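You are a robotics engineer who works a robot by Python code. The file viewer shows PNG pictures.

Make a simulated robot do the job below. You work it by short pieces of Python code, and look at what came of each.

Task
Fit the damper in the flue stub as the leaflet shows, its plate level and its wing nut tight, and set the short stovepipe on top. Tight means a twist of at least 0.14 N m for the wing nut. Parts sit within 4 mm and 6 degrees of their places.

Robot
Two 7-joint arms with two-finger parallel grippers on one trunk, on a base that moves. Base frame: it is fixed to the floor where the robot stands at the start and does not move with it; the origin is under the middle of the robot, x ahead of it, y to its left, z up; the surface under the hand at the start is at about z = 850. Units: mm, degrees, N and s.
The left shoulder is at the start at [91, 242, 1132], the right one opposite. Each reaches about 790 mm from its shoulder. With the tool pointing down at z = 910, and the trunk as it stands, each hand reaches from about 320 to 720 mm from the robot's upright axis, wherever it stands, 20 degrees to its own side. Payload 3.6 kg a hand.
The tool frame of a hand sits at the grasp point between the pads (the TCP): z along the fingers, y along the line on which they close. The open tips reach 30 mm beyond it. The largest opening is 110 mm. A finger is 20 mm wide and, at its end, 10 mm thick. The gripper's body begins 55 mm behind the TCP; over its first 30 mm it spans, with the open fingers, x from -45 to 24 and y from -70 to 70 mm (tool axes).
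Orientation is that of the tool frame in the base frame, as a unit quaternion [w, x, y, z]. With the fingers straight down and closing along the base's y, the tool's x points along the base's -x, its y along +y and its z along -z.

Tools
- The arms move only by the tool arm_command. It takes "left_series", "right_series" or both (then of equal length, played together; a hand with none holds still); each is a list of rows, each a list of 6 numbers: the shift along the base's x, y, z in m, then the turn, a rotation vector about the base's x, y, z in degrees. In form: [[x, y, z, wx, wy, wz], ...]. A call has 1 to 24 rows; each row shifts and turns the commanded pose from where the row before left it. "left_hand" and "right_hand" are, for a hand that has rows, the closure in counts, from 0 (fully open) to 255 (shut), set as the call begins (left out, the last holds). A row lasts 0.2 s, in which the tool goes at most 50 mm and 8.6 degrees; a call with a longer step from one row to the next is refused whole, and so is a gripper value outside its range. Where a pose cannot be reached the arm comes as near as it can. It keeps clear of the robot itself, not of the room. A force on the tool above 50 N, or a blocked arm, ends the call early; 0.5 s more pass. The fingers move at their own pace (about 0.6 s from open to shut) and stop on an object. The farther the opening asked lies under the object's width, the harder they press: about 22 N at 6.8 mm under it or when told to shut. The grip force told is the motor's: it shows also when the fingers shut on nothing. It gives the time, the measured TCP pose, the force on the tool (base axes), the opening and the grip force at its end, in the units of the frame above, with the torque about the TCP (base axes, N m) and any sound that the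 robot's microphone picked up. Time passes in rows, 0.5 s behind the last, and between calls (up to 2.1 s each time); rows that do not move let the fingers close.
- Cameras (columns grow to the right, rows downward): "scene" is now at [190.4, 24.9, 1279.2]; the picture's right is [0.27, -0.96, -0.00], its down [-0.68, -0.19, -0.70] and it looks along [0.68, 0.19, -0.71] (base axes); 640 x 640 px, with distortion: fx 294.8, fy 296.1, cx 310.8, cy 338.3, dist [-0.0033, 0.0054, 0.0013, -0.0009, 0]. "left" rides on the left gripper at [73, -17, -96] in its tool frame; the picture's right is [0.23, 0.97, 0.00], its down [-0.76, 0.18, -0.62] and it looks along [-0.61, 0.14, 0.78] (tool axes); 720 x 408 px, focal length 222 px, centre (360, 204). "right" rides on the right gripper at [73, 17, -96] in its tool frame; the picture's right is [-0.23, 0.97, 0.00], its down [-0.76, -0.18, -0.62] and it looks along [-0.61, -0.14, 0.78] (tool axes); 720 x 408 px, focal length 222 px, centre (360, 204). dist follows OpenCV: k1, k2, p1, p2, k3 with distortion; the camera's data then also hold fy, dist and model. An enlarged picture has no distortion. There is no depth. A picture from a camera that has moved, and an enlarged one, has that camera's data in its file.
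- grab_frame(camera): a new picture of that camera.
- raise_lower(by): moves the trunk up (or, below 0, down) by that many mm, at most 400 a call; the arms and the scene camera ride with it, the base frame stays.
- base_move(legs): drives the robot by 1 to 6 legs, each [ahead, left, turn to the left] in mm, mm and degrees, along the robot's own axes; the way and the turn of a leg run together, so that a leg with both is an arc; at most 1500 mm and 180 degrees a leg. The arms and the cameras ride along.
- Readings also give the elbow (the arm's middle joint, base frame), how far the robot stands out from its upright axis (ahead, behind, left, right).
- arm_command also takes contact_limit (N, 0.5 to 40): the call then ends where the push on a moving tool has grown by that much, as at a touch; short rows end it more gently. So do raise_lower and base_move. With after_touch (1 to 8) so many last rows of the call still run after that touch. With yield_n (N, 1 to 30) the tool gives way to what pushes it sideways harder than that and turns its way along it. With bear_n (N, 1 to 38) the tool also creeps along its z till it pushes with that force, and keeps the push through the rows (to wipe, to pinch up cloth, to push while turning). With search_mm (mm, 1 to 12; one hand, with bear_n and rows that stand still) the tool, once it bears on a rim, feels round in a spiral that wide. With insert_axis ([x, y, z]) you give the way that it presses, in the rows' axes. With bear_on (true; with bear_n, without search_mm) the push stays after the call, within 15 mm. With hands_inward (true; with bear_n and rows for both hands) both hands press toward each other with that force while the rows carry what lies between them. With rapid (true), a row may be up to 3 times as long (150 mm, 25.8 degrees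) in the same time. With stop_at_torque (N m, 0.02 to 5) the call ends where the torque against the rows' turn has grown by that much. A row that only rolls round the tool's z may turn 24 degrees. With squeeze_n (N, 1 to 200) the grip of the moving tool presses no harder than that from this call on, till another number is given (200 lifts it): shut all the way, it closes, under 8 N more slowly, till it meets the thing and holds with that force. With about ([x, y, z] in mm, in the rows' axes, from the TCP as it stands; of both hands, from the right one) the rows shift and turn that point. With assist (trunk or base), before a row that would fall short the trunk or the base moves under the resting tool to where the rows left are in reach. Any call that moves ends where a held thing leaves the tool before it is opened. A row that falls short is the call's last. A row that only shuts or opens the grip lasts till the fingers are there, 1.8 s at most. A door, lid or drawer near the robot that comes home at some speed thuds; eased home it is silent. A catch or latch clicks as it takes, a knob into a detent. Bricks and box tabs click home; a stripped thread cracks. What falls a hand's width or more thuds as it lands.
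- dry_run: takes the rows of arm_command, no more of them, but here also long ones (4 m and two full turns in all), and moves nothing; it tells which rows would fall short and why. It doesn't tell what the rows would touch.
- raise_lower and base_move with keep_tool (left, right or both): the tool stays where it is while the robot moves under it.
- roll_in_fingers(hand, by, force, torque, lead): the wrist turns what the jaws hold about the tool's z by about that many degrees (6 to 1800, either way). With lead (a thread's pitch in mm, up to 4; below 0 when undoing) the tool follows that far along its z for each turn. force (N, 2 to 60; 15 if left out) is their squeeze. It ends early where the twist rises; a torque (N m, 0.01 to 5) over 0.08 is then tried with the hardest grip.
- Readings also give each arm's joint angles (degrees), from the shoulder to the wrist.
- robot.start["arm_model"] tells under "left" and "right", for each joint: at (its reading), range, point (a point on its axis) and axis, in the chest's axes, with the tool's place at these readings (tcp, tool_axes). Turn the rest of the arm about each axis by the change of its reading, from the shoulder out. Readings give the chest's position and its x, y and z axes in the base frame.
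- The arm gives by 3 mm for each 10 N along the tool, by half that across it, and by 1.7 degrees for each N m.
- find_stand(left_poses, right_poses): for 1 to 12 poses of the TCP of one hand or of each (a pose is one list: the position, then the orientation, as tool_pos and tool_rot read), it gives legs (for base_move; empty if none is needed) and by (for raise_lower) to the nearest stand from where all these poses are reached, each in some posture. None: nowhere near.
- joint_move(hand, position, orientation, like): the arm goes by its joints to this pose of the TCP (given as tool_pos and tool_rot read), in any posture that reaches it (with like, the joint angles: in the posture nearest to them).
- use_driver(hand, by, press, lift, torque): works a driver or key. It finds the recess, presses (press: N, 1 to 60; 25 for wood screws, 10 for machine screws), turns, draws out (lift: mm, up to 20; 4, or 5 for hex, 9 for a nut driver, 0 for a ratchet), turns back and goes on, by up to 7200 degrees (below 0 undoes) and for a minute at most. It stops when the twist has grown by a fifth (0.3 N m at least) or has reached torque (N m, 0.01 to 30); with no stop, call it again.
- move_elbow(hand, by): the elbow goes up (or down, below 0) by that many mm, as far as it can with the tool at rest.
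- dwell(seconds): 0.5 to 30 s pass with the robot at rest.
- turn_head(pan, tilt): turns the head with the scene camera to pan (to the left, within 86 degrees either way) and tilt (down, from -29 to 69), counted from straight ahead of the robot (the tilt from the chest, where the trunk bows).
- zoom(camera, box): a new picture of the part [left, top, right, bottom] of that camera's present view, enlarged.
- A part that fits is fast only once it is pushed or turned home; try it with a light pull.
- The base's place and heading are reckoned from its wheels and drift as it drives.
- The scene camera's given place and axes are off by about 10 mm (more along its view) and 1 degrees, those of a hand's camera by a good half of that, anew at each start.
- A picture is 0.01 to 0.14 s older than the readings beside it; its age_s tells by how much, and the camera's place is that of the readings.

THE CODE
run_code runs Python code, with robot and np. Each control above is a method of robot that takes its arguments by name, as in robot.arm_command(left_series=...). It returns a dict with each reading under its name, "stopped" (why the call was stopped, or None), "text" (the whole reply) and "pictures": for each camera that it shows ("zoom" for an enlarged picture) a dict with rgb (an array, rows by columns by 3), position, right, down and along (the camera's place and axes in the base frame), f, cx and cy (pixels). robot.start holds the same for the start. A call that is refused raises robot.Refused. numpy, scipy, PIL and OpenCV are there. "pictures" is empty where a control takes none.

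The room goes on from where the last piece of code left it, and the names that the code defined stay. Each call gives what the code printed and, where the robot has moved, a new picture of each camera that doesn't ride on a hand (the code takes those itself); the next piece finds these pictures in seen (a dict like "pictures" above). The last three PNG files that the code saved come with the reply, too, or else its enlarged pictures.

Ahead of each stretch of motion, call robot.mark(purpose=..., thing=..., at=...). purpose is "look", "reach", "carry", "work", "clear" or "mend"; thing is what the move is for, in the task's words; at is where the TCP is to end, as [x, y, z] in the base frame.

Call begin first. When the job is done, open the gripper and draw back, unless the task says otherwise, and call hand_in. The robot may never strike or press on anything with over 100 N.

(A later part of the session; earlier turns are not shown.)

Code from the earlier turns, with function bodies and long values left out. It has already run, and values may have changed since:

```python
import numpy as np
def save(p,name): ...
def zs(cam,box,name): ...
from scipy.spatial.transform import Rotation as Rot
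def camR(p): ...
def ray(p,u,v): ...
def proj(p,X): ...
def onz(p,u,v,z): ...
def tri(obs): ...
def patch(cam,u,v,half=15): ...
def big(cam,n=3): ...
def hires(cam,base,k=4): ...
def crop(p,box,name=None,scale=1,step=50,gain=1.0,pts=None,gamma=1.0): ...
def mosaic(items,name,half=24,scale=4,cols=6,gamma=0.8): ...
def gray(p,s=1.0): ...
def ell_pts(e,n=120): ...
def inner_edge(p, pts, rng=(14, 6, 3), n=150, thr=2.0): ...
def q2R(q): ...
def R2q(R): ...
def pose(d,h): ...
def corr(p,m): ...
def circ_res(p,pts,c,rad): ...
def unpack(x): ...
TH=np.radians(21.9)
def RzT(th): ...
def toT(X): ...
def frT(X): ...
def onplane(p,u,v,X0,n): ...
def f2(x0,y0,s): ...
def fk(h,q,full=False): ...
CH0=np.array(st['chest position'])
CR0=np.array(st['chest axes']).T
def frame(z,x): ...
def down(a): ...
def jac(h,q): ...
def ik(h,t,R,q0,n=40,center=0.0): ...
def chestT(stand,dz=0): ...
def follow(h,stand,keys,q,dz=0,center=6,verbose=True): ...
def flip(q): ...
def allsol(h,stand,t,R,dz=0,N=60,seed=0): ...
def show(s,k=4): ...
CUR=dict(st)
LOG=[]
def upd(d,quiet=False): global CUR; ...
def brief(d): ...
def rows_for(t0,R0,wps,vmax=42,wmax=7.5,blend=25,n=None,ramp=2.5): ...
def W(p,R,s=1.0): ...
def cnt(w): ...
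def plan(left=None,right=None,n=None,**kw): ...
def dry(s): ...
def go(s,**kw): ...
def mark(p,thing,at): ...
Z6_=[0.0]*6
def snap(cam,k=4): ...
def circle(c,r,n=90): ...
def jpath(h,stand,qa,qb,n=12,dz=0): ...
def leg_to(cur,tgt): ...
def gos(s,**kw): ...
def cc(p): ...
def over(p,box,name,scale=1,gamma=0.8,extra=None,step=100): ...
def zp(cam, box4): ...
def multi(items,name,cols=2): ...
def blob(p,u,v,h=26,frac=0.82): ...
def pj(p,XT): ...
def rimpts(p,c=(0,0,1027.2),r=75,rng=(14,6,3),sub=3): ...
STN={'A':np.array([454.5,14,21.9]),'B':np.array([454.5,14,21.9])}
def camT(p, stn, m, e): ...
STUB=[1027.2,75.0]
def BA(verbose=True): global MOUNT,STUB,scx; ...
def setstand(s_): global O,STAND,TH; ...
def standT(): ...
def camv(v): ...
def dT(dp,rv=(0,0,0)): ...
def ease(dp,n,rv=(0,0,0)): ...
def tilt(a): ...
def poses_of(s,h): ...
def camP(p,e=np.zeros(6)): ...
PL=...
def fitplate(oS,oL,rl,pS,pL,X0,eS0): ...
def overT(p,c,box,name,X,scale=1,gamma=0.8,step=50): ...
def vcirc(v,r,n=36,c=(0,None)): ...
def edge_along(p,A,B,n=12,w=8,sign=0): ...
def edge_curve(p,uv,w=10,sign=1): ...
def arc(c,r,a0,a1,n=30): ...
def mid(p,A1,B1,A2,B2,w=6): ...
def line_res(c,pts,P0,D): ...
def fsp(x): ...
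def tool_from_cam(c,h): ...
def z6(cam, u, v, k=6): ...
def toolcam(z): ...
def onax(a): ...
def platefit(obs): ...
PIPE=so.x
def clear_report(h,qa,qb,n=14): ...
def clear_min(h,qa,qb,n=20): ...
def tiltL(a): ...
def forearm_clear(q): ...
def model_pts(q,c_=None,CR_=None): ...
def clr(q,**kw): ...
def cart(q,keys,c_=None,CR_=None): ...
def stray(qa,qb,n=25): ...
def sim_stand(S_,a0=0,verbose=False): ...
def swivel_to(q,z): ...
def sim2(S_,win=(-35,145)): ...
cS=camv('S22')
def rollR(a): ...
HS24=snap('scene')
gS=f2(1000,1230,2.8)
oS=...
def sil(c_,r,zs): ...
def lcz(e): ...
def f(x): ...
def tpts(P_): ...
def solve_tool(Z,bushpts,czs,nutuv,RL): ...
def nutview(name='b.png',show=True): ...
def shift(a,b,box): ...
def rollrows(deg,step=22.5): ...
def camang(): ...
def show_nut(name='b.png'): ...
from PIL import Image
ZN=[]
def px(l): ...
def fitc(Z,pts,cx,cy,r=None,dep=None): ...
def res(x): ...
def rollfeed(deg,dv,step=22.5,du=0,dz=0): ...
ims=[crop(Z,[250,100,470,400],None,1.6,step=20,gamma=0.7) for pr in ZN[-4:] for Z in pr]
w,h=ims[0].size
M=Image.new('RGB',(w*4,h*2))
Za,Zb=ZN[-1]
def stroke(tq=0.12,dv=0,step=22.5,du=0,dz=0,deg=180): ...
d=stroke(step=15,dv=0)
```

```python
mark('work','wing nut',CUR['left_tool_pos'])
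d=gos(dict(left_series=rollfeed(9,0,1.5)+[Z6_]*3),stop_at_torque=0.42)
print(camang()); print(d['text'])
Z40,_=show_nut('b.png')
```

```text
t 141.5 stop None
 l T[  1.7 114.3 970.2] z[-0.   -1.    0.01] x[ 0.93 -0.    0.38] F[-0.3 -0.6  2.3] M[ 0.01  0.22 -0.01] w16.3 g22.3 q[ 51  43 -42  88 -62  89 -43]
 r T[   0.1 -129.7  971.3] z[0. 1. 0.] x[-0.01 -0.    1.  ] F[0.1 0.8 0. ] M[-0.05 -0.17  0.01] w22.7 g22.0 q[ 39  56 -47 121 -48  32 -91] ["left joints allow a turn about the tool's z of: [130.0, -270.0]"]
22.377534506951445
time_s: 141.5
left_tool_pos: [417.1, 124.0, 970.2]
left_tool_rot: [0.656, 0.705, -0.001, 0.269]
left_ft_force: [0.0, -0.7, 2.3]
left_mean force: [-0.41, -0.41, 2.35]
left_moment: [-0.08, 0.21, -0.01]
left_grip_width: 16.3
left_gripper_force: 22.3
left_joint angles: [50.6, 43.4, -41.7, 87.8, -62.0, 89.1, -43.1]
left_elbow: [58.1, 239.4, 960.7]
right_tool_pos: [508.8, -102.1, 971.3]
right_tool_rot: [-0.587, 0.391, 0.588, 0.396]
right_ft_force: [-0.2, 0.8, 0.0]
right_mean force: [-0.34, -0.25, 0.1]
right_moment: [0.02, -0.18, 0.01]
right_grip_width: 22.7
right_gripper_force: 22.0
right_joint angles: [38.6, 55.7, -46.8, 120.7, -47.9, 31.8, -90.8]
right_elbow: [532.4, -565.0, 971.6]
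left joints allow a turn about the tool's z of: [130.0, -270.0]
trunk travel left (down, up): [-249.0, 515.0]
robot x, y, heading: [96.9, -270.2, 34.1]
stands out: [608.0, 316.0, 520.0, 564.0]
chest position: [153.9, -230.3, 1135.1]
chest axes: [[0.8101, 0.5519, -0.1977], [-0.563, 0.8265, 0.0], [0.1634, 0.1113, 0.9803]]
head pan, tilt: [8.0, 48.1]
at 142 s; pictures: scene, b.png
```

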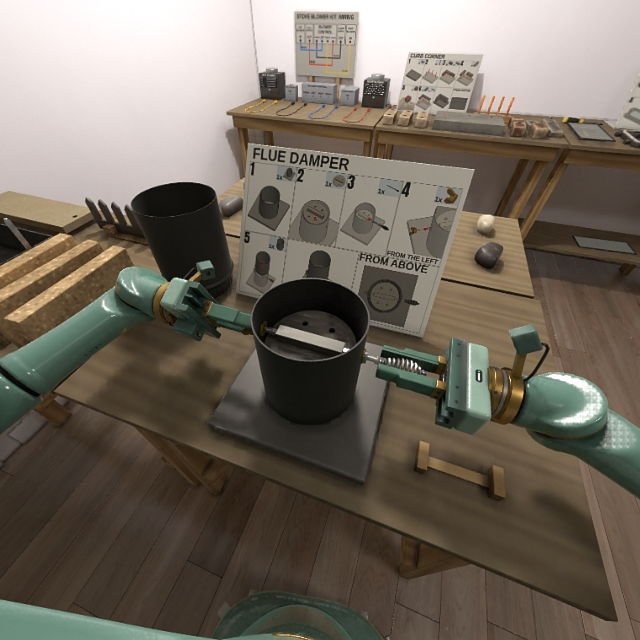

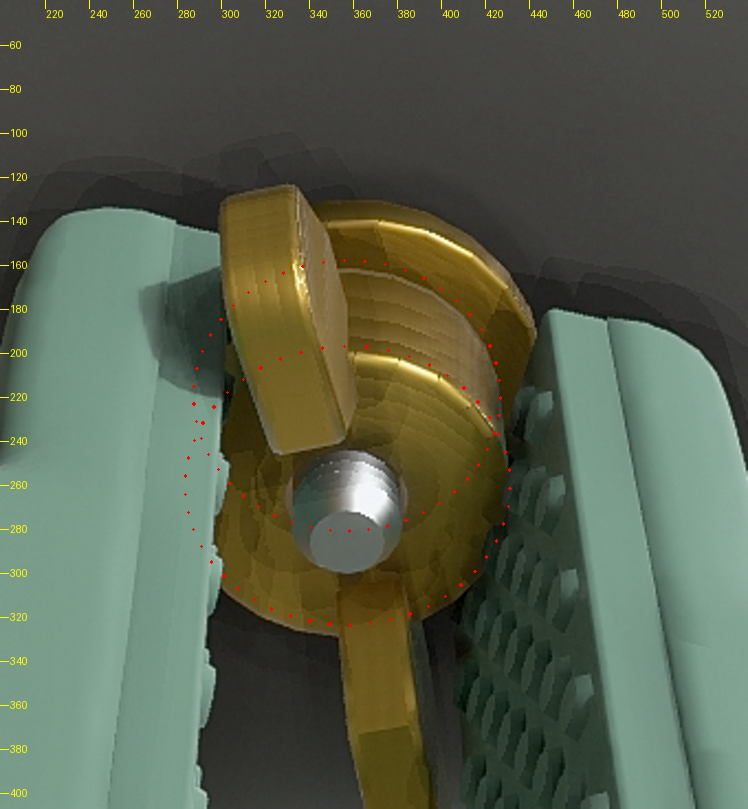

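```python
g=robot.grab_frame(camera='scene'); print([k for k in g.keys()]); print(g['text'][:600])
HS25=snap('scene')
print(shift(HS24,HS25,[1100,1280,1400,1440]))
a=crop(HS24,[1000,1230,1520,1480],None,2.8,gamma=0.7); b=crop(HS25,[1000,1230,1520,1480],None,2.8,gamma=0.7)
M=Image.new('RGB',(a.size[0],a.size[1]*2)); M.paste(a,(0,0)); M.paste(b,(0,a.size[1])); M.save('a.png')
# leaflet's view from above
z=robot.zoom(camera='scene',box=[335,245,442,352])['pictures']['zoom']; Image.fromarray(z['rgb']).resize((1280,1280),Image.BICUBIC).save('b.png')
```

```text
['stopped', 'text', 'taken', 'pictures']
taken
[ 1.18 -0.25]
at 142 s; pictures: a.png, b.png
```

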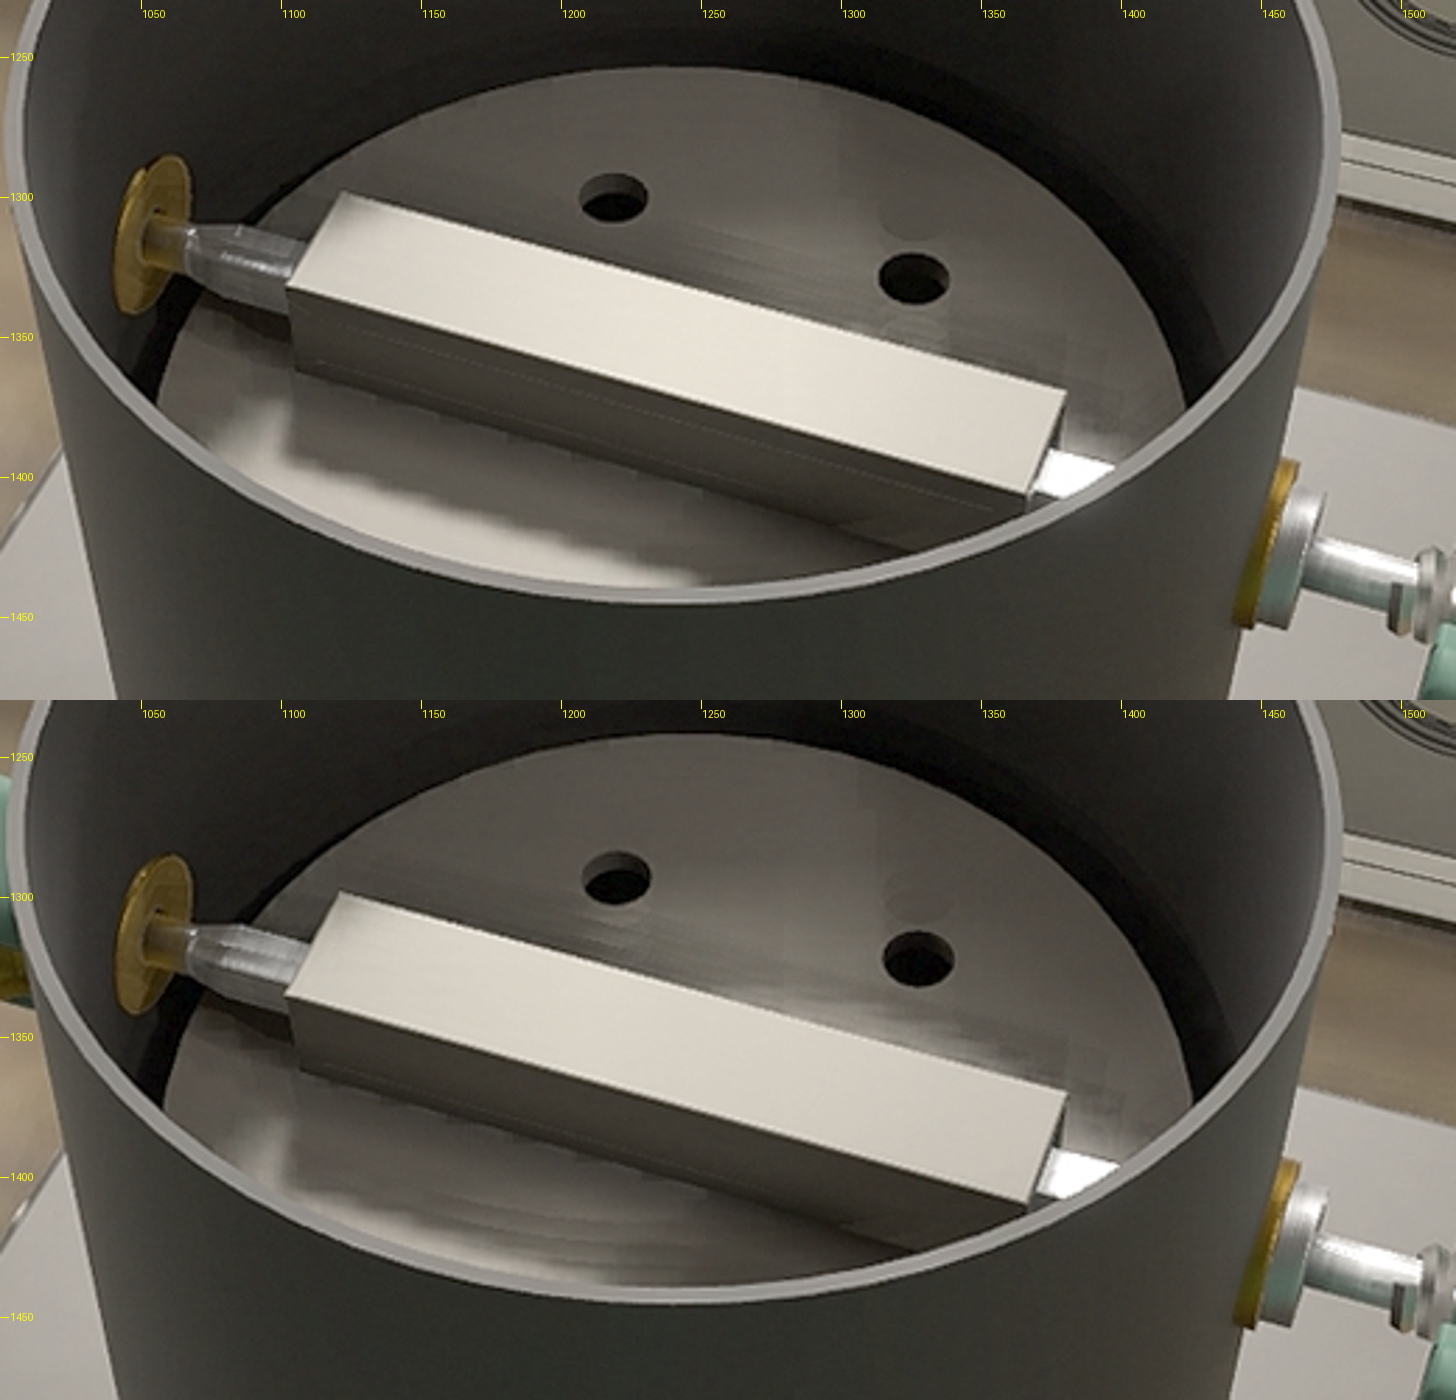

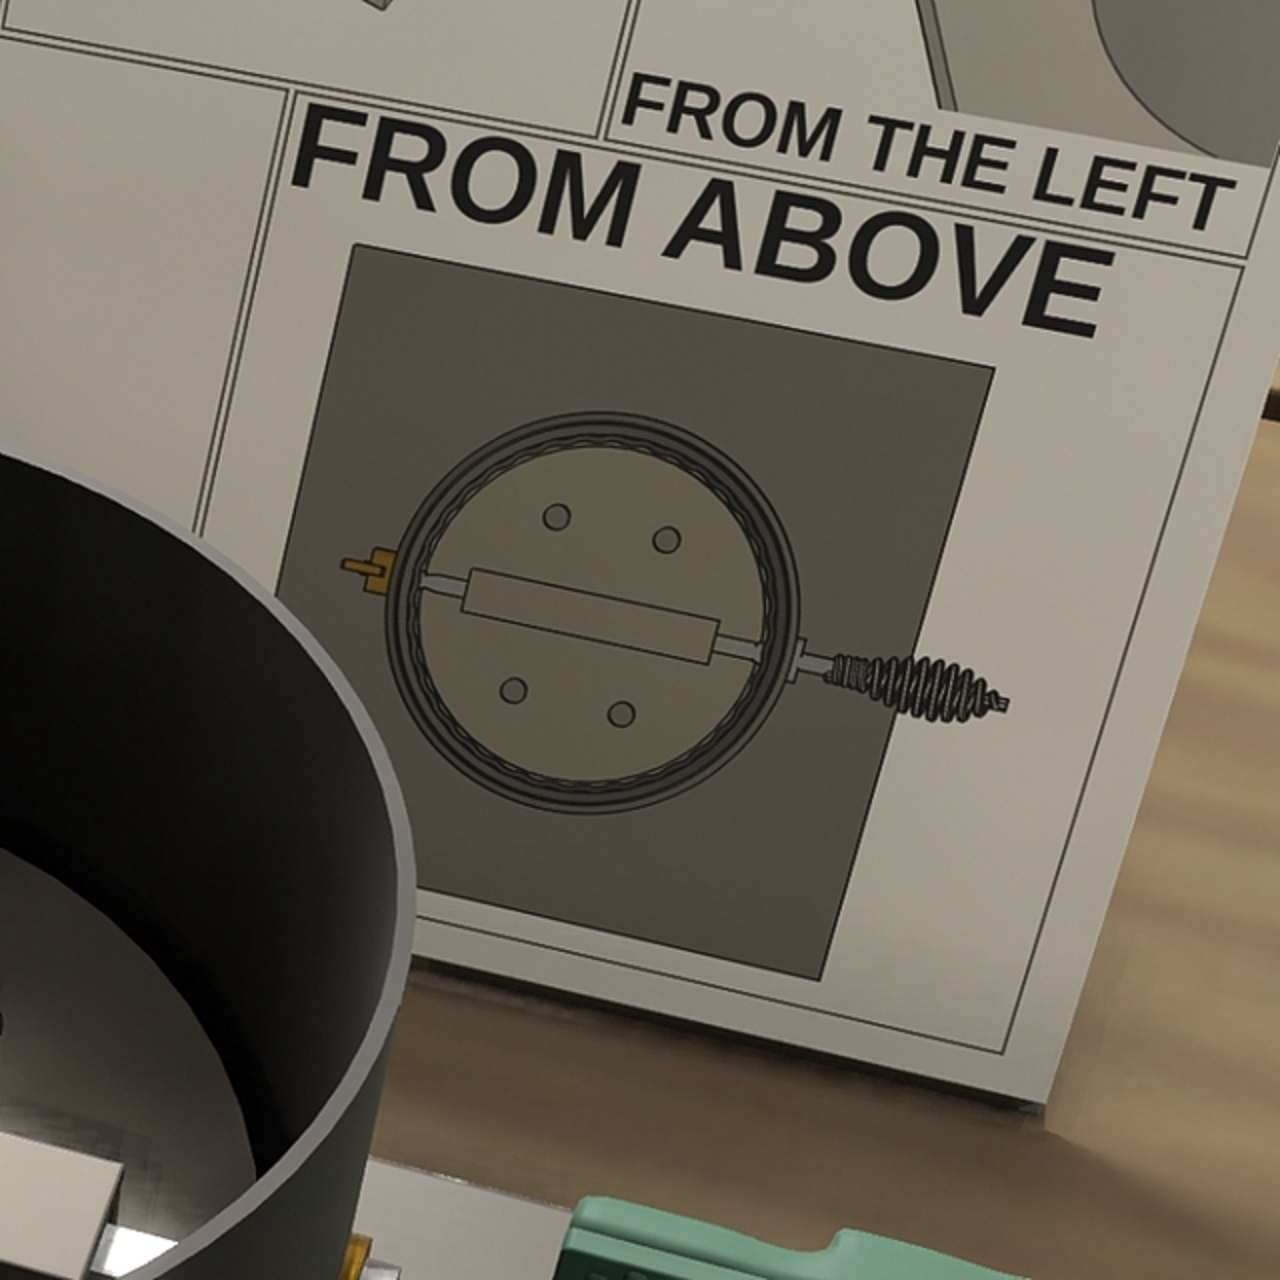

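```python
print(oS, PL)
oS2=dict(h3=gS(616,178),h4=gS(918,258),fTR=gS(340,191),fTL=gS(285,295),fBL=gS(302,371),nTR=gS(1067,394),nTL=gS(1027,505))
platefit([(cS,oS)]); platefit([(cS,oS2)])
```

```text
{'h3': (1218.7857142857142, 1299.857142857143), 'h4': (1325.9285714285716, 1328.7857142857142), 'fTR': (1122.0, 1297.357142857143), 'fTL': (1102.0, 1331.2857142857142), 'fBL': (1104.857142857143, 1362.0), 'nTR': (1380.5714285714287, 1369.142857142857), 'nTL': (1367.0, 1405.9285714285716)} {'h1': [-22, -36, 0], 'h2': [22, -36, 0], 'h3': [-22, 36, 0], 'h4': [22, 36, 0], 'nTL': [50, -9, 17], 'nTR': [50, 9, 17], 'nBL': [50, -9, 0], 'nBR': [50, 9, 0], 'fTL': [-50, -9, 17], 'fBL': [-50, -9, 0], 'fTR': [-50, 9, 17]}
plate axis point [ 1.33  1.14 -2.05] rot u,v,z [ 0.1  -0.06 -0.19] rms 0.32969150378059053
plate axis point [ 1.33  1.   -2.23] rot u,v,z [ 0.06 -5.7  -0.28] rms 0.32716251904395105
at 142 s; pictures: none, as the robot has not moved
```

```python
mark('work','wing nut',CUR['right_tool_pos'])
d=gos(dict(right_series=[dT([0,0,0],[0,1.25,0])]*4+[Z6_]*2))
print(d['text'][:900])
Z41,_=show_nut('b.png')
HS26=snap('scene'); crop(HS26,[1000,1230,1520,1480],'a.png',2.8,gamma=0.7)
```

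```text
t 142.8 stop None
 l T[  1.3 113.9 971. ] z[-0.01 -1.    0.01] x[ 0.92 -0.    0.38] F[-0.1 -1.   3.1] M[-0.03  0.16 -0.01] w16.3 g21.3 q[ 51  43 -42  88 -62  89 -43]
 r T[  -0.2 -129.6  971.5] z[0. 1. 0.] x[ 0.08 -0.    1.  ] F[0.6 1.7 0.1] M[-0.02 -0.22 -0.11] w22.7 g21.5 q[ 39  56 -48 121 -47  31 -86] ["right joints allow a turn about the tool's z of: [350.0, -100.0]"]
time_s: 142.8
left_tool_pos: [416.9, 123.5, 971.0]
left_tool_rot: [0.657, 0.704, -0.002, 0.269]
left_ft_force: [0.3, -1.0, 3.1]
left_mean force: [0.34, -0.54, 2.51]
left_moment: [-0.09, 0.14, -0.01]
left_grip_width: 16.3
left_gripper_force: 21.3
left_joint angles: [50.6, 43.4, -41.7, 87.8, -62.0, 89.0, -43.1]
left_elbow: [58.1, 239.4, 960.7]
right_tool_pos: [508.5, -102.2, 971.5]
right_tool_rot: [0.603, -0.417, -0.571, -0.37]
right_ft_force: [-0.1, 1.8, 0.1]
right_mean force: [-0.06, 0.84, 0.05]
right_moment: [0.07, -0.21, -0.11]
right_grip_width: 22.7
right_gripper_force: 21.5
right_joint angles: [39.3, 56.2, -47.8, 121.0, -46.8, 30.9, -86.4]
right_elbow: [533.6, -565.0, 969.8]
right joints allow a turn about the tool's z of: [350.0, -100.0]
trunk travel left (down, up): [-249.0, 515.0]
robot x, y, heading: [96.9, -270.2, 34.1]
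stands out: [608.0, 316.0, 520.0, 565.0]
chest position: [1
at 143 s; pictures: scene, b.png, a.png
```

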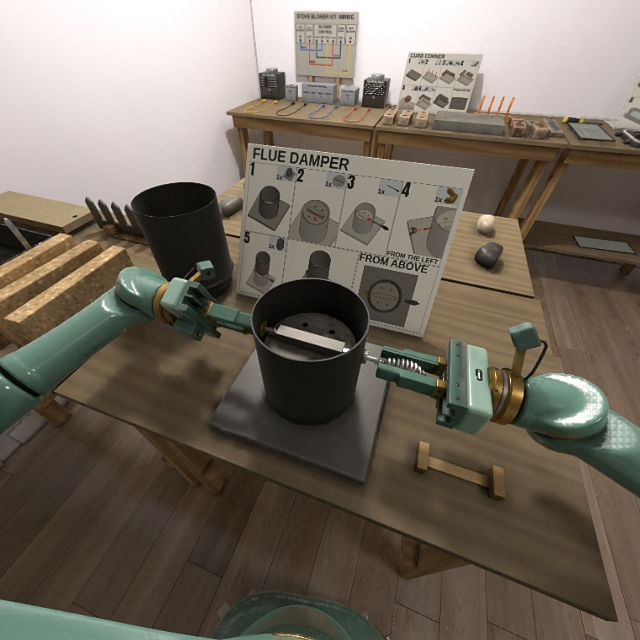

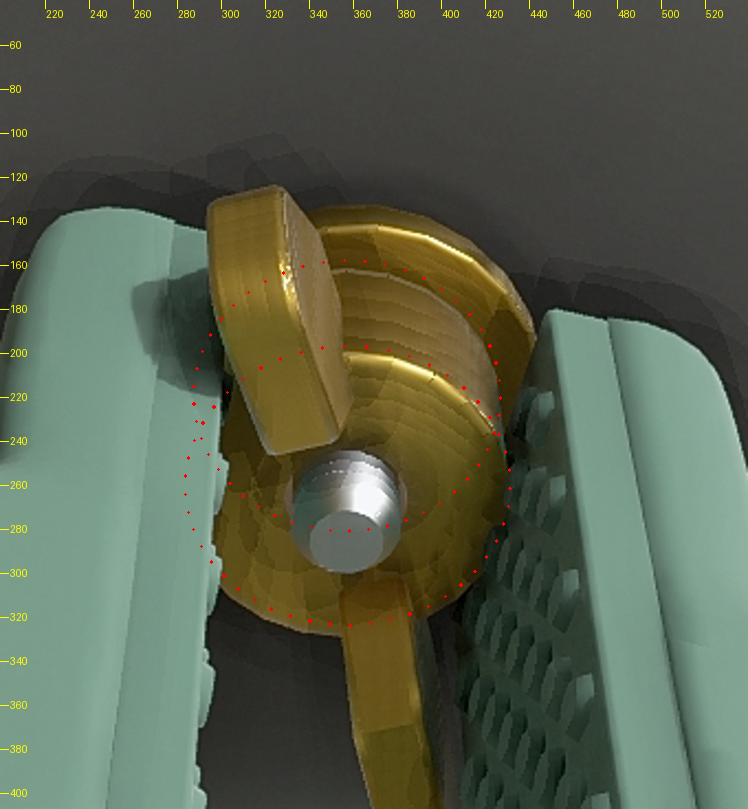

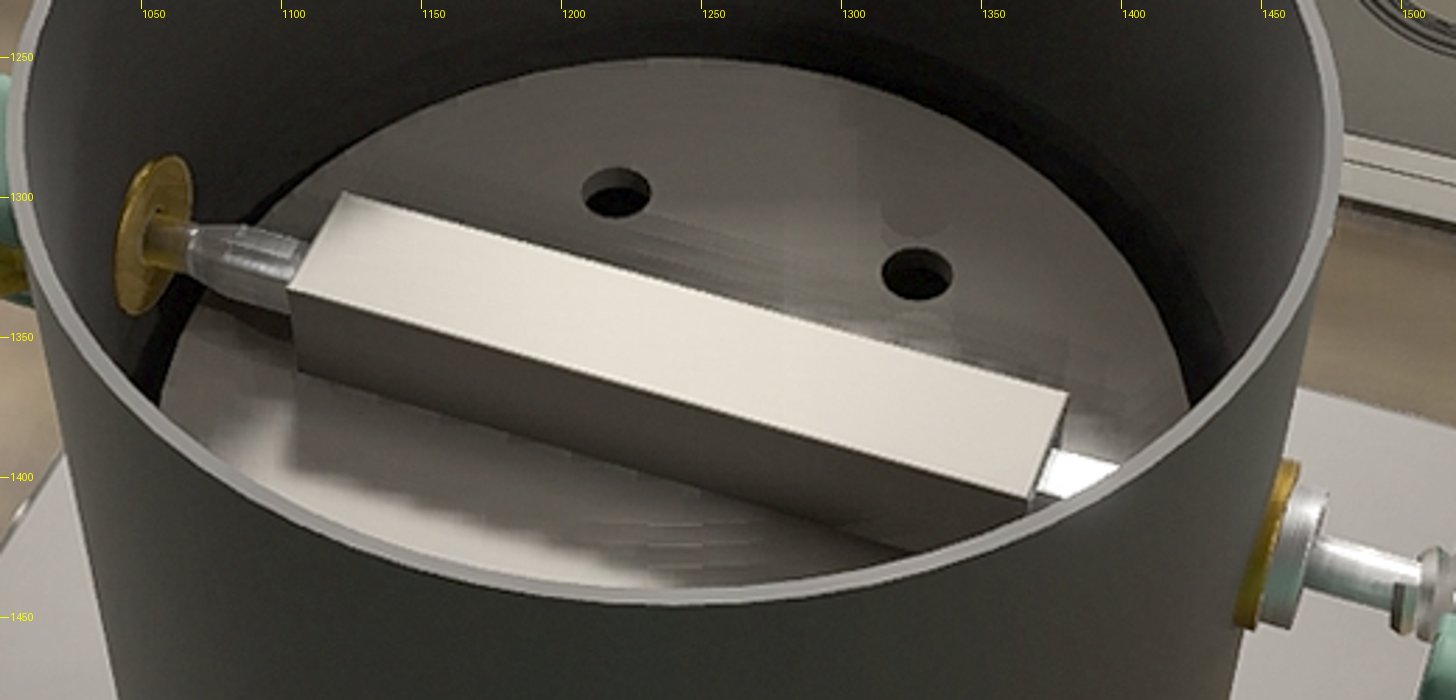

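```python
mark('work','wing nut',CUR['left_tool_pos'])
d=gos(dict(left_series=rollfeed(7.5,0,1.5)+[Z6_]*2,right_series=[dT([0,0,0],[0,0.4,0])]*5+[Z6_]*2))
Z42,_=show_nut('b.png')
HS27=snap('scene'); crop(HS27,[1000,1230,1520,1480],'a.png',2.8,gamma=0.7)
```

```text
t 144.3 stop None
 l T[  1.2 113.9 970.8] z[-0.01 -1.    0.01] x[ 0.86 -0.    0.5 ] F[-1.   0.1  2.3] M[-0.11  0.24 -0.07] w16.5 g22.6 q[ 50  43 -41  88 -63  90 -50]
 r T[  -0.6 -129.6  971.7] z[ 0.01  1.   -0.  ] x[0.12 0.   0.99] F[ 0.6  0.6 -0.7] M[ 0.01 -0.24 -0.07] w22.8 g21.9 q[ 40  57 -48 121 -46  30 -84] ["left joints allow a turn about the tool's z of: [120.0, -270.0]", "right joints allow a turn about the tool's z of: [350.0, -100.0]"]
at 144 s; pictures: scene, b.png, a.png
```

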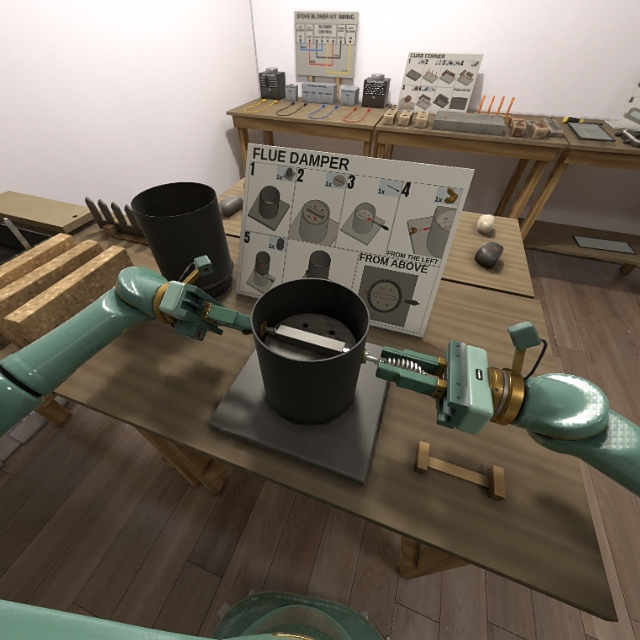

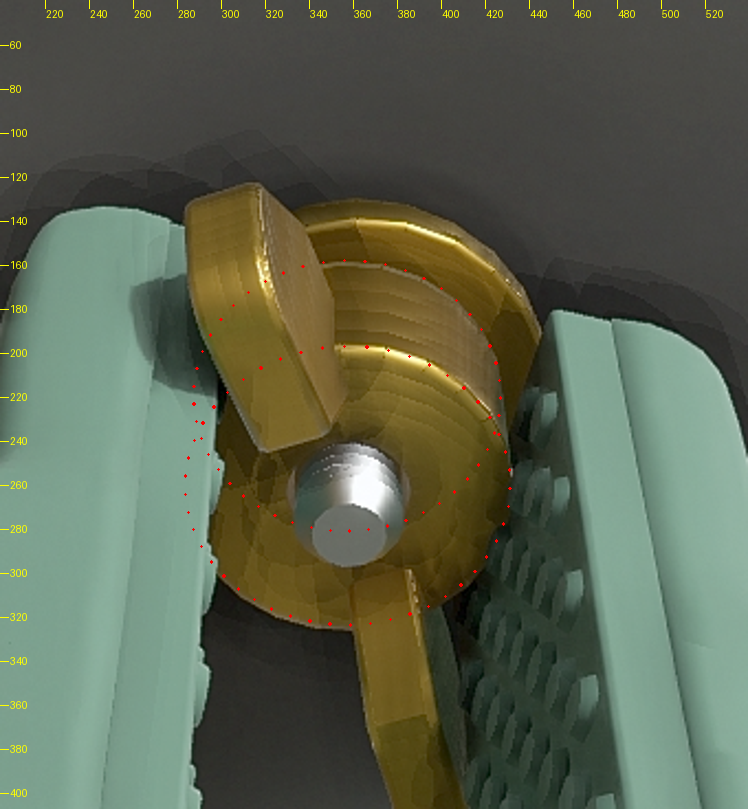

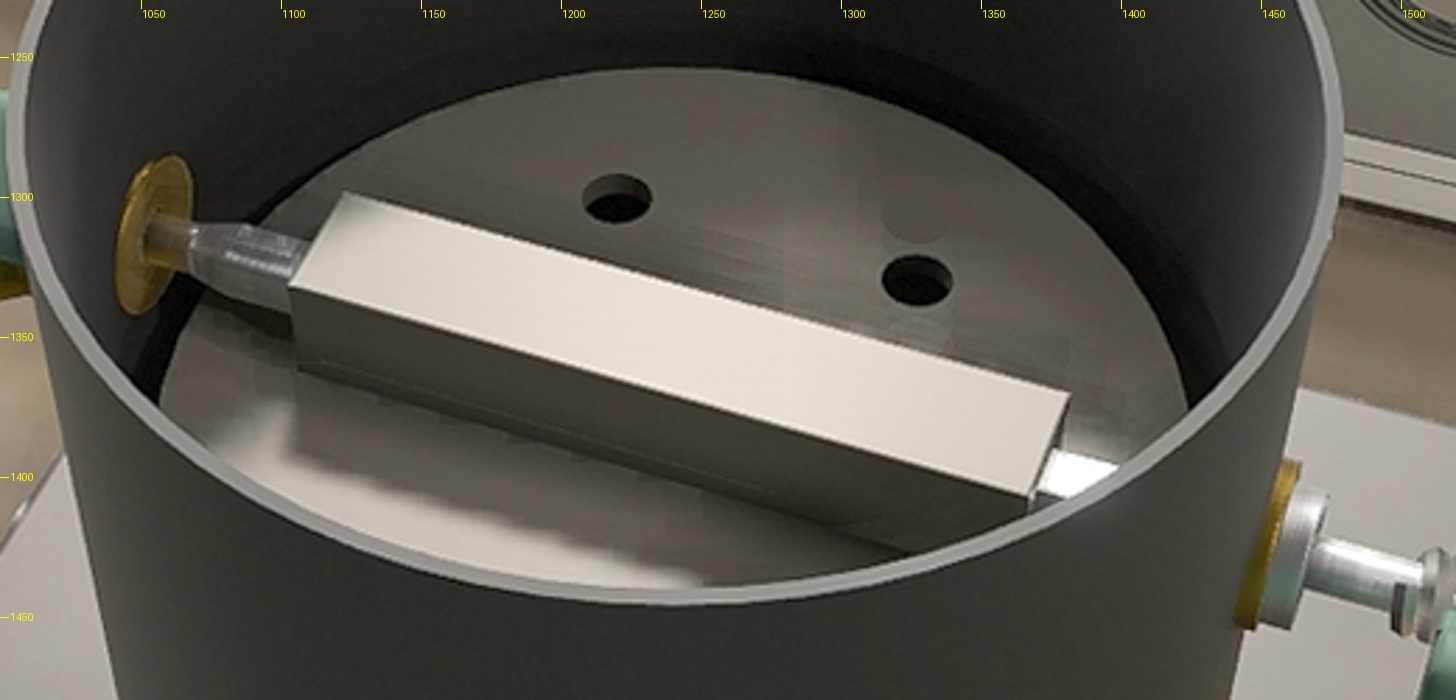

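```python
print(PIPE, STUB)
X=np.r_[circle([184.3,343.5,1053.4],75.9,90),circle([184.3,343.5,851.7],74,90),circle([0,0,1027.15],75.3,90)]
overT(HS27,cS,[480,680,1000,1240],'a.png',X,2.4,gamma=0.6)
```

```text
[ 184.26  343.54 1053.36] [np.float64(1027.1495832643632), np.float64(75.36608437816791)]
at 144 s; pictures: a.png
```

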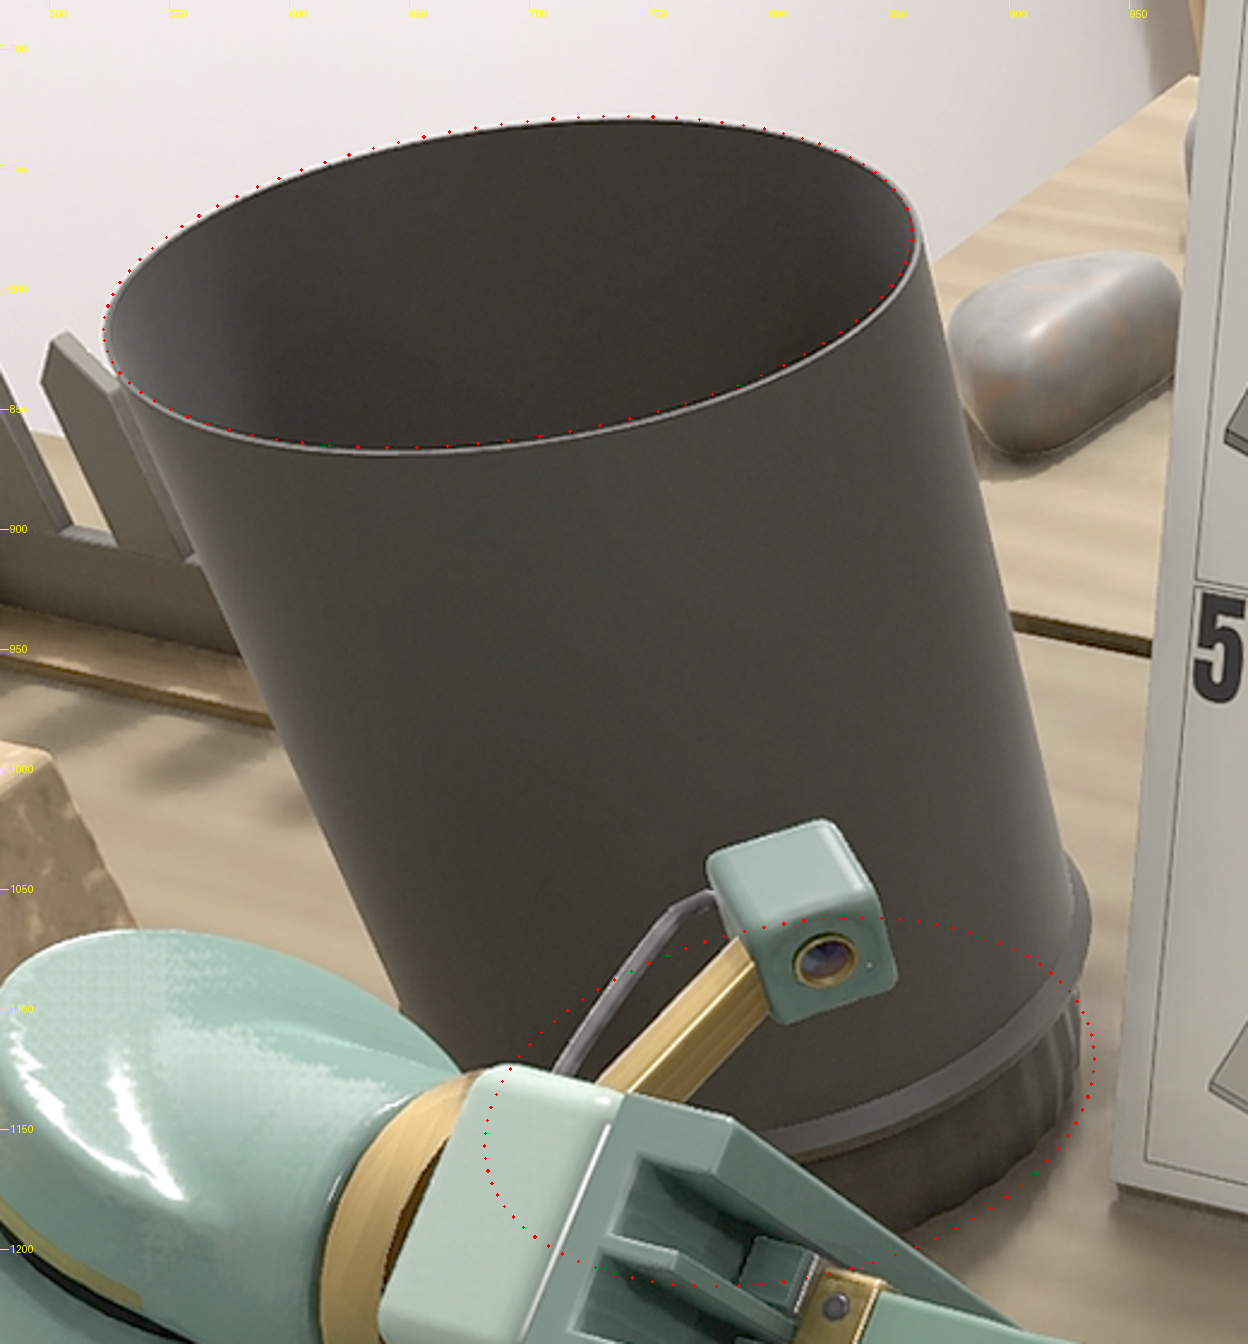

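```python
q0=np.array(CUR['left_joint angles'],float)
tL,RL=pose(CUR,'left'); tL=toT(tL); RL=RzT(TH).T@RL
def slerpR(A,B,s): return Rot.from_rotvec(Rot.from_matrix(B@A.T).as_rotvec()*s).as_matrix()@A
for phi in (190,204,215):
    e=np.array([np.cos(np.radians(phi)),np.sin(np.radians(phi)),0])
    G=np.r_[PIPE[:2],1033.4]+76.7*e; RG=down(phi+90)
    keys=[(tL+[0,42,0],RL),([5,185,1060],slerpR(RL,RG,0.3)),([50,250,1125],slerpR(RL,RG,0.75)),(G+[0,0,75],RG),(G,RG)]
    q=q0.copy(); print('phi',phi,G.round(1))
    for k in keys:
        q,cl,w,el=cart(q,[k]); print('  ',q.round(),cl,w,el)
```

```text
phi 190 [ 108.7  330.2 1033.4]
   [ 51.  46. -41.  83. -63.  97. -57.] [  0.  40.  29. 128.] 0 [-287.  367.  970.]
   [ 78.  49. -51.  81. -84. 118. -62.] [ 41.  24.  25. 136.] 0 [-242.  386. 1063.]
   [ 117.   39.  -85.   62. -118.  143. -106.] [ 83.  52.  94. 189.] 0 [-196.  350. 1204.]
   [ 121.   31.  -96.   45. -129.  132. -125.] [183.  14. 148. 157.] 0 [-170.  315. 1222.]
   [ 111.   36.  -91.   55. -129.  122. -115.] [222.   0. 112. 119.] 0 [-177.  338. 1178.]
phi 204 [ 114.2  312.3 1033.4]
   [ 51.  46. -41.  83. -63.  97. -57.] [  0.  40.  29. 128.] 0 [-287.  367.  970.]
   [ 77.  50. -50.  83. -83. 114. -55.] [ 41.  29.  25. 136.] 0 [-249.  390. 1061.]
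   [ 116.   41.  -82.   65. -117.  140.  -91.] [ 83.  55.  93. 192.] 0 [-201.  356. 1199.]
   [ 120.   30.  -95.   46. -130.  132. -109.] [182.  14. 162. 151.] 0 [-165.  309. 1222.]
   [ 111.   35.  -89.   56. -130.  123.  -99.] [205.   0. 130. 113.] 0 [-171.  332. 1177.]
phi 215 [ 121.4  299.6 1033.4]
   [ 51.  46. -41.  83. -63.  97. -57.] [  0.  40.  29. 128.] 0 [-287.  367.  970.]
   [ 76.  51. -49.  85. -82. 111. -50.] [ 41.  32.  25. 137.] 0 [-254.  392. 1060.]
   [ 115.   42.  -80.   67. -117.  138.  -80.] [ 83.  56.  93. 195.] 0 [-204.  360. 1195.]
   [ 120.   27.  -94.   44. -130.  132.  -97.] [180.  14. 172. 147.] 0 [-158.  299. 1222.]
   [ 110.   32.  -89.   54. -130.  123.  -87.] [191.   0. 141. 108.] 0 [-163.  323. 1176.]
at 144 s; pictures: none, as the robot has not moved
```

```python
S_=set()
for l in LOG:
    if 'chest position' in l:
        x,y,h=l['robot x, y, heading']; cp=RzT(np.radians(h)).T@(np.array(l['chest position'])-[x,y,0]); ax=np.array(l['chest axes'])
        S_.add((int(round(cp[0]/3)*3),int(round(cp[2]/3)*3),round(float(np.degrees(np.arcsin(-ax[0][2])))),int(l['trunk travel left (down, up)'][1]/3)*3))
print(sorted(S_))
print(CH0,CR0,standT())
for j in robot.start['arm_model']['left']['joints'] if 'joints' in robot.start['arm_model']['left'] else [robot.start['arm_model']['left']]: print(j)
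def P7(p,R): 
    qq=Rot.from_matrix(RzT(TH)@R).as_quat(); return [float(v) for v in list(frT(p))+[qq[3],*qq[:3]]]
def gp(C,phi,z): return np.r_[np.array(C[:2])+76.7*np.array([np.cos(np.radians(phi)),np.sin(np.radians(phi))]),z]
poses=[P7(gp(PIPE,204,1033.4),down(294)),P7(gp(PIPE,204,1230),down(294)),P7(gp([0,0],160,1230),down(250)),P7(gp([0,0],160,1180),down(250))]
print(robot.find_stand(left_poses=poses)['text'])
```

```text
[(69, 1134, 11, 513), (69, 1137, 11, 513), (72, 1134, 11, 513), (72, 1134, 12, 513), (72, 1137, 11, 513)]
[  72.1    0.1 1136.3] [[ 0.98  0.    0.2 ]
 [ 0.    1.    0.  ]
 [-0.2   0.    0.98]] (np.float64(-444.84419328648517), np.float64(-127.79190651205427), np.float64(11.663343558958644))
{'at': [141.1, 38.97, -96.78, 115.73, 163.6, -114.65, 114.0], 'range': [[-66.0, 170.0], [-23.0, 147.0], [-147.0, 147.0], [2.0, 144.0], [-164.0, 164.0], [-164.0, 164.0], [-172.0, 172.0]], 'point': [[19.3, 173.7, 0.2], [19.3, 241.7, 0.2], [65.0, 300.6, 56.8], [185.7, 415.5, 201.0], [225.3, 332.9, 232.2], [269.1, 143.3, 253.4], [280.0, 143.3, 199.5]], 'axis': [[0.0, -1.0, 0.0], [-0.7786, 0.0, 0.6275], [-0.4879, -0.629, -0.6053], [0.7265, 0.0918, -0.681], [-0.2241, 0.9685, -0.1086], [-0.8745, 0.3516, 0.3343], [-0.1974, -0.0003, 0.9803]], 'slides': [False, False, False, False, False, False, False], 'tcp': [306.6, 143.3, 67.2], 'tool_axes': [[-0.9803, -0.0006, -0.1974], [-0.0007, 1.0, 0.0002], [0.1974, 0.0003, -0.9803]]}
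legs: [[150.0, 0.0, 0.0]]
by: 100.0
at 144 s; pictures: scene
```

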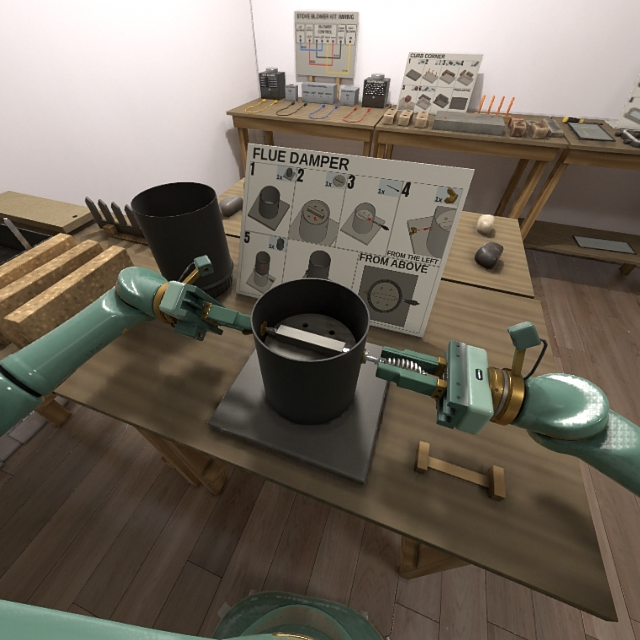

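```python
print(STN)
for nm,ps in [('grasp',[poses[0]]),('lift',[poses[1]]),('over',[poses[2]]),('set',[poses[3]]),('grasp+over',[poses[0],poses[2]])]:
    print(nm, robot.find_stand(left_poses=ps)['text'].replace('\n',' '))
for phi in (190,204,220,240):
  for z in (1033.4,1110,1150,1230):
    print(phi,z, robot.find_stand(left_poses=[P7(gp(PIPE,phi,z),down(phi+90))])['text'].replace('\n',' '))
```

```text
{'A': array([458.66,  12.08,  21.85]), 'B': array([458.3 ,  15.7 ,  21.95]), 'C': array([458.02,  15.83,  22.29]), 'D': array([459.2 ,  17.7 ,  22.44])}
grasp legs: [[75.0, 75.0, 0.0]] by: 0.0
lift legs: [[150.0, 0.0, 0.0]] by: 100.0
over legs: [] by: 0.0
set legs: [] by: 0.0
grasp+over legs: [[75.0, 75.0, 0.0]] by: 0.0
190 1033.4 legs: [[75.0, 75.0, 0.0]] by: 0.0
190 1110 legs: [[75.0, 0.0, 0.0], [0.0, 0.0, -15.0]] by: 0.0
190 1150 legs: [[75.0, 0.0, 0.0], [0.0, 0.0, -15.0]] by: 0.0
190 1230 legs: [[150.0, 0.0, 0.0]] by: 100.0
204 1033.4 legs: [[75.0, 75.0, 0.0]] by: 0.0
204 1110 legs: [[75.0, 0.0, 0.0], [0.0, 0.0, -15.0]] by: 0.0
204 1150 legs: [[75.0, 0.0, 0.0], [0.0, 0.0, -15.0]] by: 0.0
204 1230 legs: [[150.0, 0.0, 0.0]] by: 100.0
220 1033.4 legs: [[75.0, 0.0, 0.0]] by: 0.0
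220 1110 legs: [[75.0, 0.0, 0.0], [0.0, 0.0, -15.0]] by: 0.0
220 1150 legs: [[75.0, 0.0, 0.0], [0.0, 0.0, -15.0]] by: 0.0
220 1230 legs: [[150.0, 0.0, 0.0]] by: 100.0
240 1033.4 legs: [[75.0, 0.0, 0.0], [0.0, 0.0, -15.0]] by: 0.0
240 1110 legs: [[75.0, 0.0, 0.0], [0.0, 0.0, -15.0]] by: 0.0
240 1150 legs: [[150.0, 0.0, 0.0]] by: 100.0
240 1230 legs: [[150.0, 0.0, 0.0]] by: 200.0
at 144 s; pictures: scene
```

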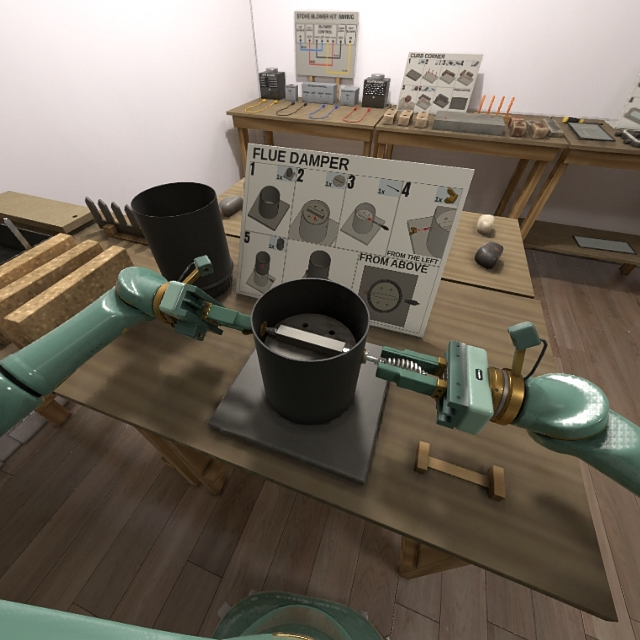

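```python
last=None
for l in LOG:
    if 'robot x, y, heading' in l:
        x,y,h=l['robot x, y, heading']; s_=(*np.round(toT([x,y,0])[:2],-1),round(h-np.degrees(TH)))
        if s_!=last: print(l['time_s'],s_,l['stands out']); last=s_
for l in LOG:
    if 'left_tool_pos' in l and l['time_s']<30:
        t,R=pose(l,'left'); R=RzT(TH).T@R
        print(l['time_s'],toT(t).round(),R[:,2].round(2),R[:,0].round(2),l['left_grip_width'],np.round(l['left_joint angles']))
crop(HS27,[0,1300,2560,2560],'a.png',0.55,step=100,gamma=0.6)
```

```text
1.9 (np.float64(-430.0), np.float64(150.0), -22) [432.0, 272.0, 553.0, 508.0]
16.0 (np.float64(-440.0), np.float64(-340.0), -15) [458.0, 280.0, 542.0, 509.0]
73.5 (np.float64(-430.0), np.float64(40.0), 0) [622.0, 305.0, 442.0, 585.0]
78.8 (np.float64(-440.0), np.float64(-130.0), 12) [622.0, 316.0, 442.0, 565.0]
1.9 [ -31.  222. 1030.] [-0.  0. -1.] [-0.93  0.38  0.  ] 40.5 [ 130.   57. -100.  138.  145. -107.  113.]
4.0 [ -56.  158. 1033.] [-0.  0. -1.] [-0.93  0.38  0.  ] 40.5 [ 130.   42.  -99.  134.  143. -100.  120.]
4.7 [ -56.  158. 1032.] [ 0.01 -0.   -1.  ] [-0.93  0.38 -0.01] 2.8 [ 130.   42.  -99.  134.  143. -100.  120.]
5.8 [ -56.  157. 1057.] [ 0.   -0.01 -1.  ] [-0.93  0.38 -0.  ] 2.8 [ 133.   42.  -98.  132.  148. -102.  119.]
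8.8 [ 159.  272. 1039.] [ 0.    0.01 -1.  ] [-0.92  0.39 -0.  ] 2.8 [ 123.   59. -100.  100.  142. -119.   81.]
10.3 [ 158.  270. 1031.] [ 0.01  0.01 -1.  ] [-0.92  0.39 -0.  ] 2.8 [ 122.   59. -100.  101.  141. -117.   81.]
12.7 [  48.  251. 1143.] [ 0.01 -0.   -1.  ] [-0.92  0.39 -0.01] 45.4 [ 169.   49. -135.  114.  164. -106.   81.]
16.0 [  24. -193. 1144.] [ 0.01 -0.   -1.  ] [-0.96  0.27 -0.01] 45.4 [ 169.   49. -134.  114.  164. -106.   81.]
17.3 [  23. -190. 1145.] [ 0.01 -0.   -1.  ] [-0.96  0.27 -0.01] 45.4 [ 169.   49. -134.  114.  164. -106.   81.]
23.0 [  98. -290.  965.] [ 0. -0. -1.] [-0.82 -0.57 -0.  ] 45.4 [ 117.   41. -106.  104. -110.   98. -100.]
27.1 [  99. -290.  886.] [ 0. -0. -1.] [-0.82 -0.57  0.  ] 38.3 [ 108.   41. -108.  103. -115.   90.  -95.]
28.5 [  99. -290.  886.] [ 0.  0. -1.] [-0.82 -0.57  0.  ] 17.8 [ 108.   41. -108.  103. -115.   90.  -95.]
29.4 [  99. -290.  886.] [ 0.  0. -1.] [-0.82 -0.57  0.  ] 17.8 [ 108.   41. -108.  103. -115.   90.  -95.]
at 144 s; pictures: a.png
```

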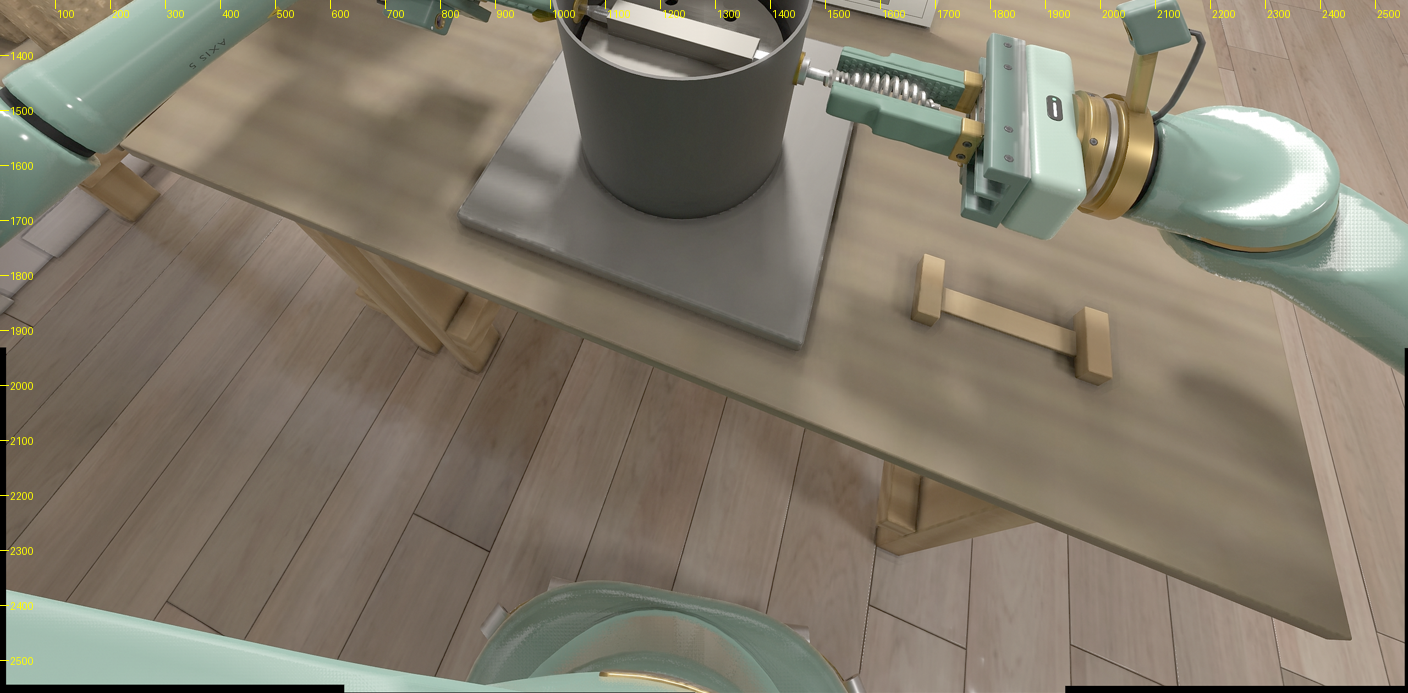

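```python
g_=lambda x,y:(x/0.55,1300+y/0.55)
for nm,(x,y),z in [('edge L',(130,148),851.7),('edge M',(800,422),851.7),('edge R',(1350,637),851.7),('leg mid foot',(478,372),0),('leg mid2',(435,352),0),('leg R foot',(893,555),0),('leg R foot2',(877,543),0),('leg LL',(135,222),0),
   ('base nose',(600,582),150),('base nose2',(760,605),150),('base nose',(600,582),250),('wheel',(485,625),60),('wheelR',(808,628),60),('trunk',(660,612),400),('trunk',(660,612),600)]:
    X=onz(cS,*g_(x,y),z); sx,sy,sh=standT(); print(nm,X.round(),(RzT(np.radians(sh)).T@(X-[sx,sy,0])).round())
```

```text
edge L [-159.  402.  852.] [387. 461. 852.]
edge M [-161. -134.  852.] [276. -63. 852.]
edge R [-158. -413.  852.] [ 223. -337.  852.]
leg mid foot [-89. 361.   0.] [447. 407.   0.]
leg mid2 [-87. 454.   0.] [468. 497.   0.]
leg R foot [ -91. -384.    0.] [ 295. -322.    0.]
leg R foot2 [ -85. -358.    0.] [ 306. -298.    0.]
leg LL [ -89. 1195.    0.] [ 616. 1223.    0.]
base nose [-275.   15.  150.] [195. 106. 150.]
base nose2 [-224. -193.  150.] [ 204. -108.  150.]
base nose [-274.    5.  250.] [194.  96. 250.]
wheel [-373.  155.   60.] [127. 263.  60.]
wheelR [-221. -270.   60.] [ 191. -185.   60.]
trunk [-273.  -77.  400.] [179.  15. 400.]
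trunk [-271.  -81.  600.] [180.  10. 600.]
at 144 s; pictures: none, as the robot has not moved
```

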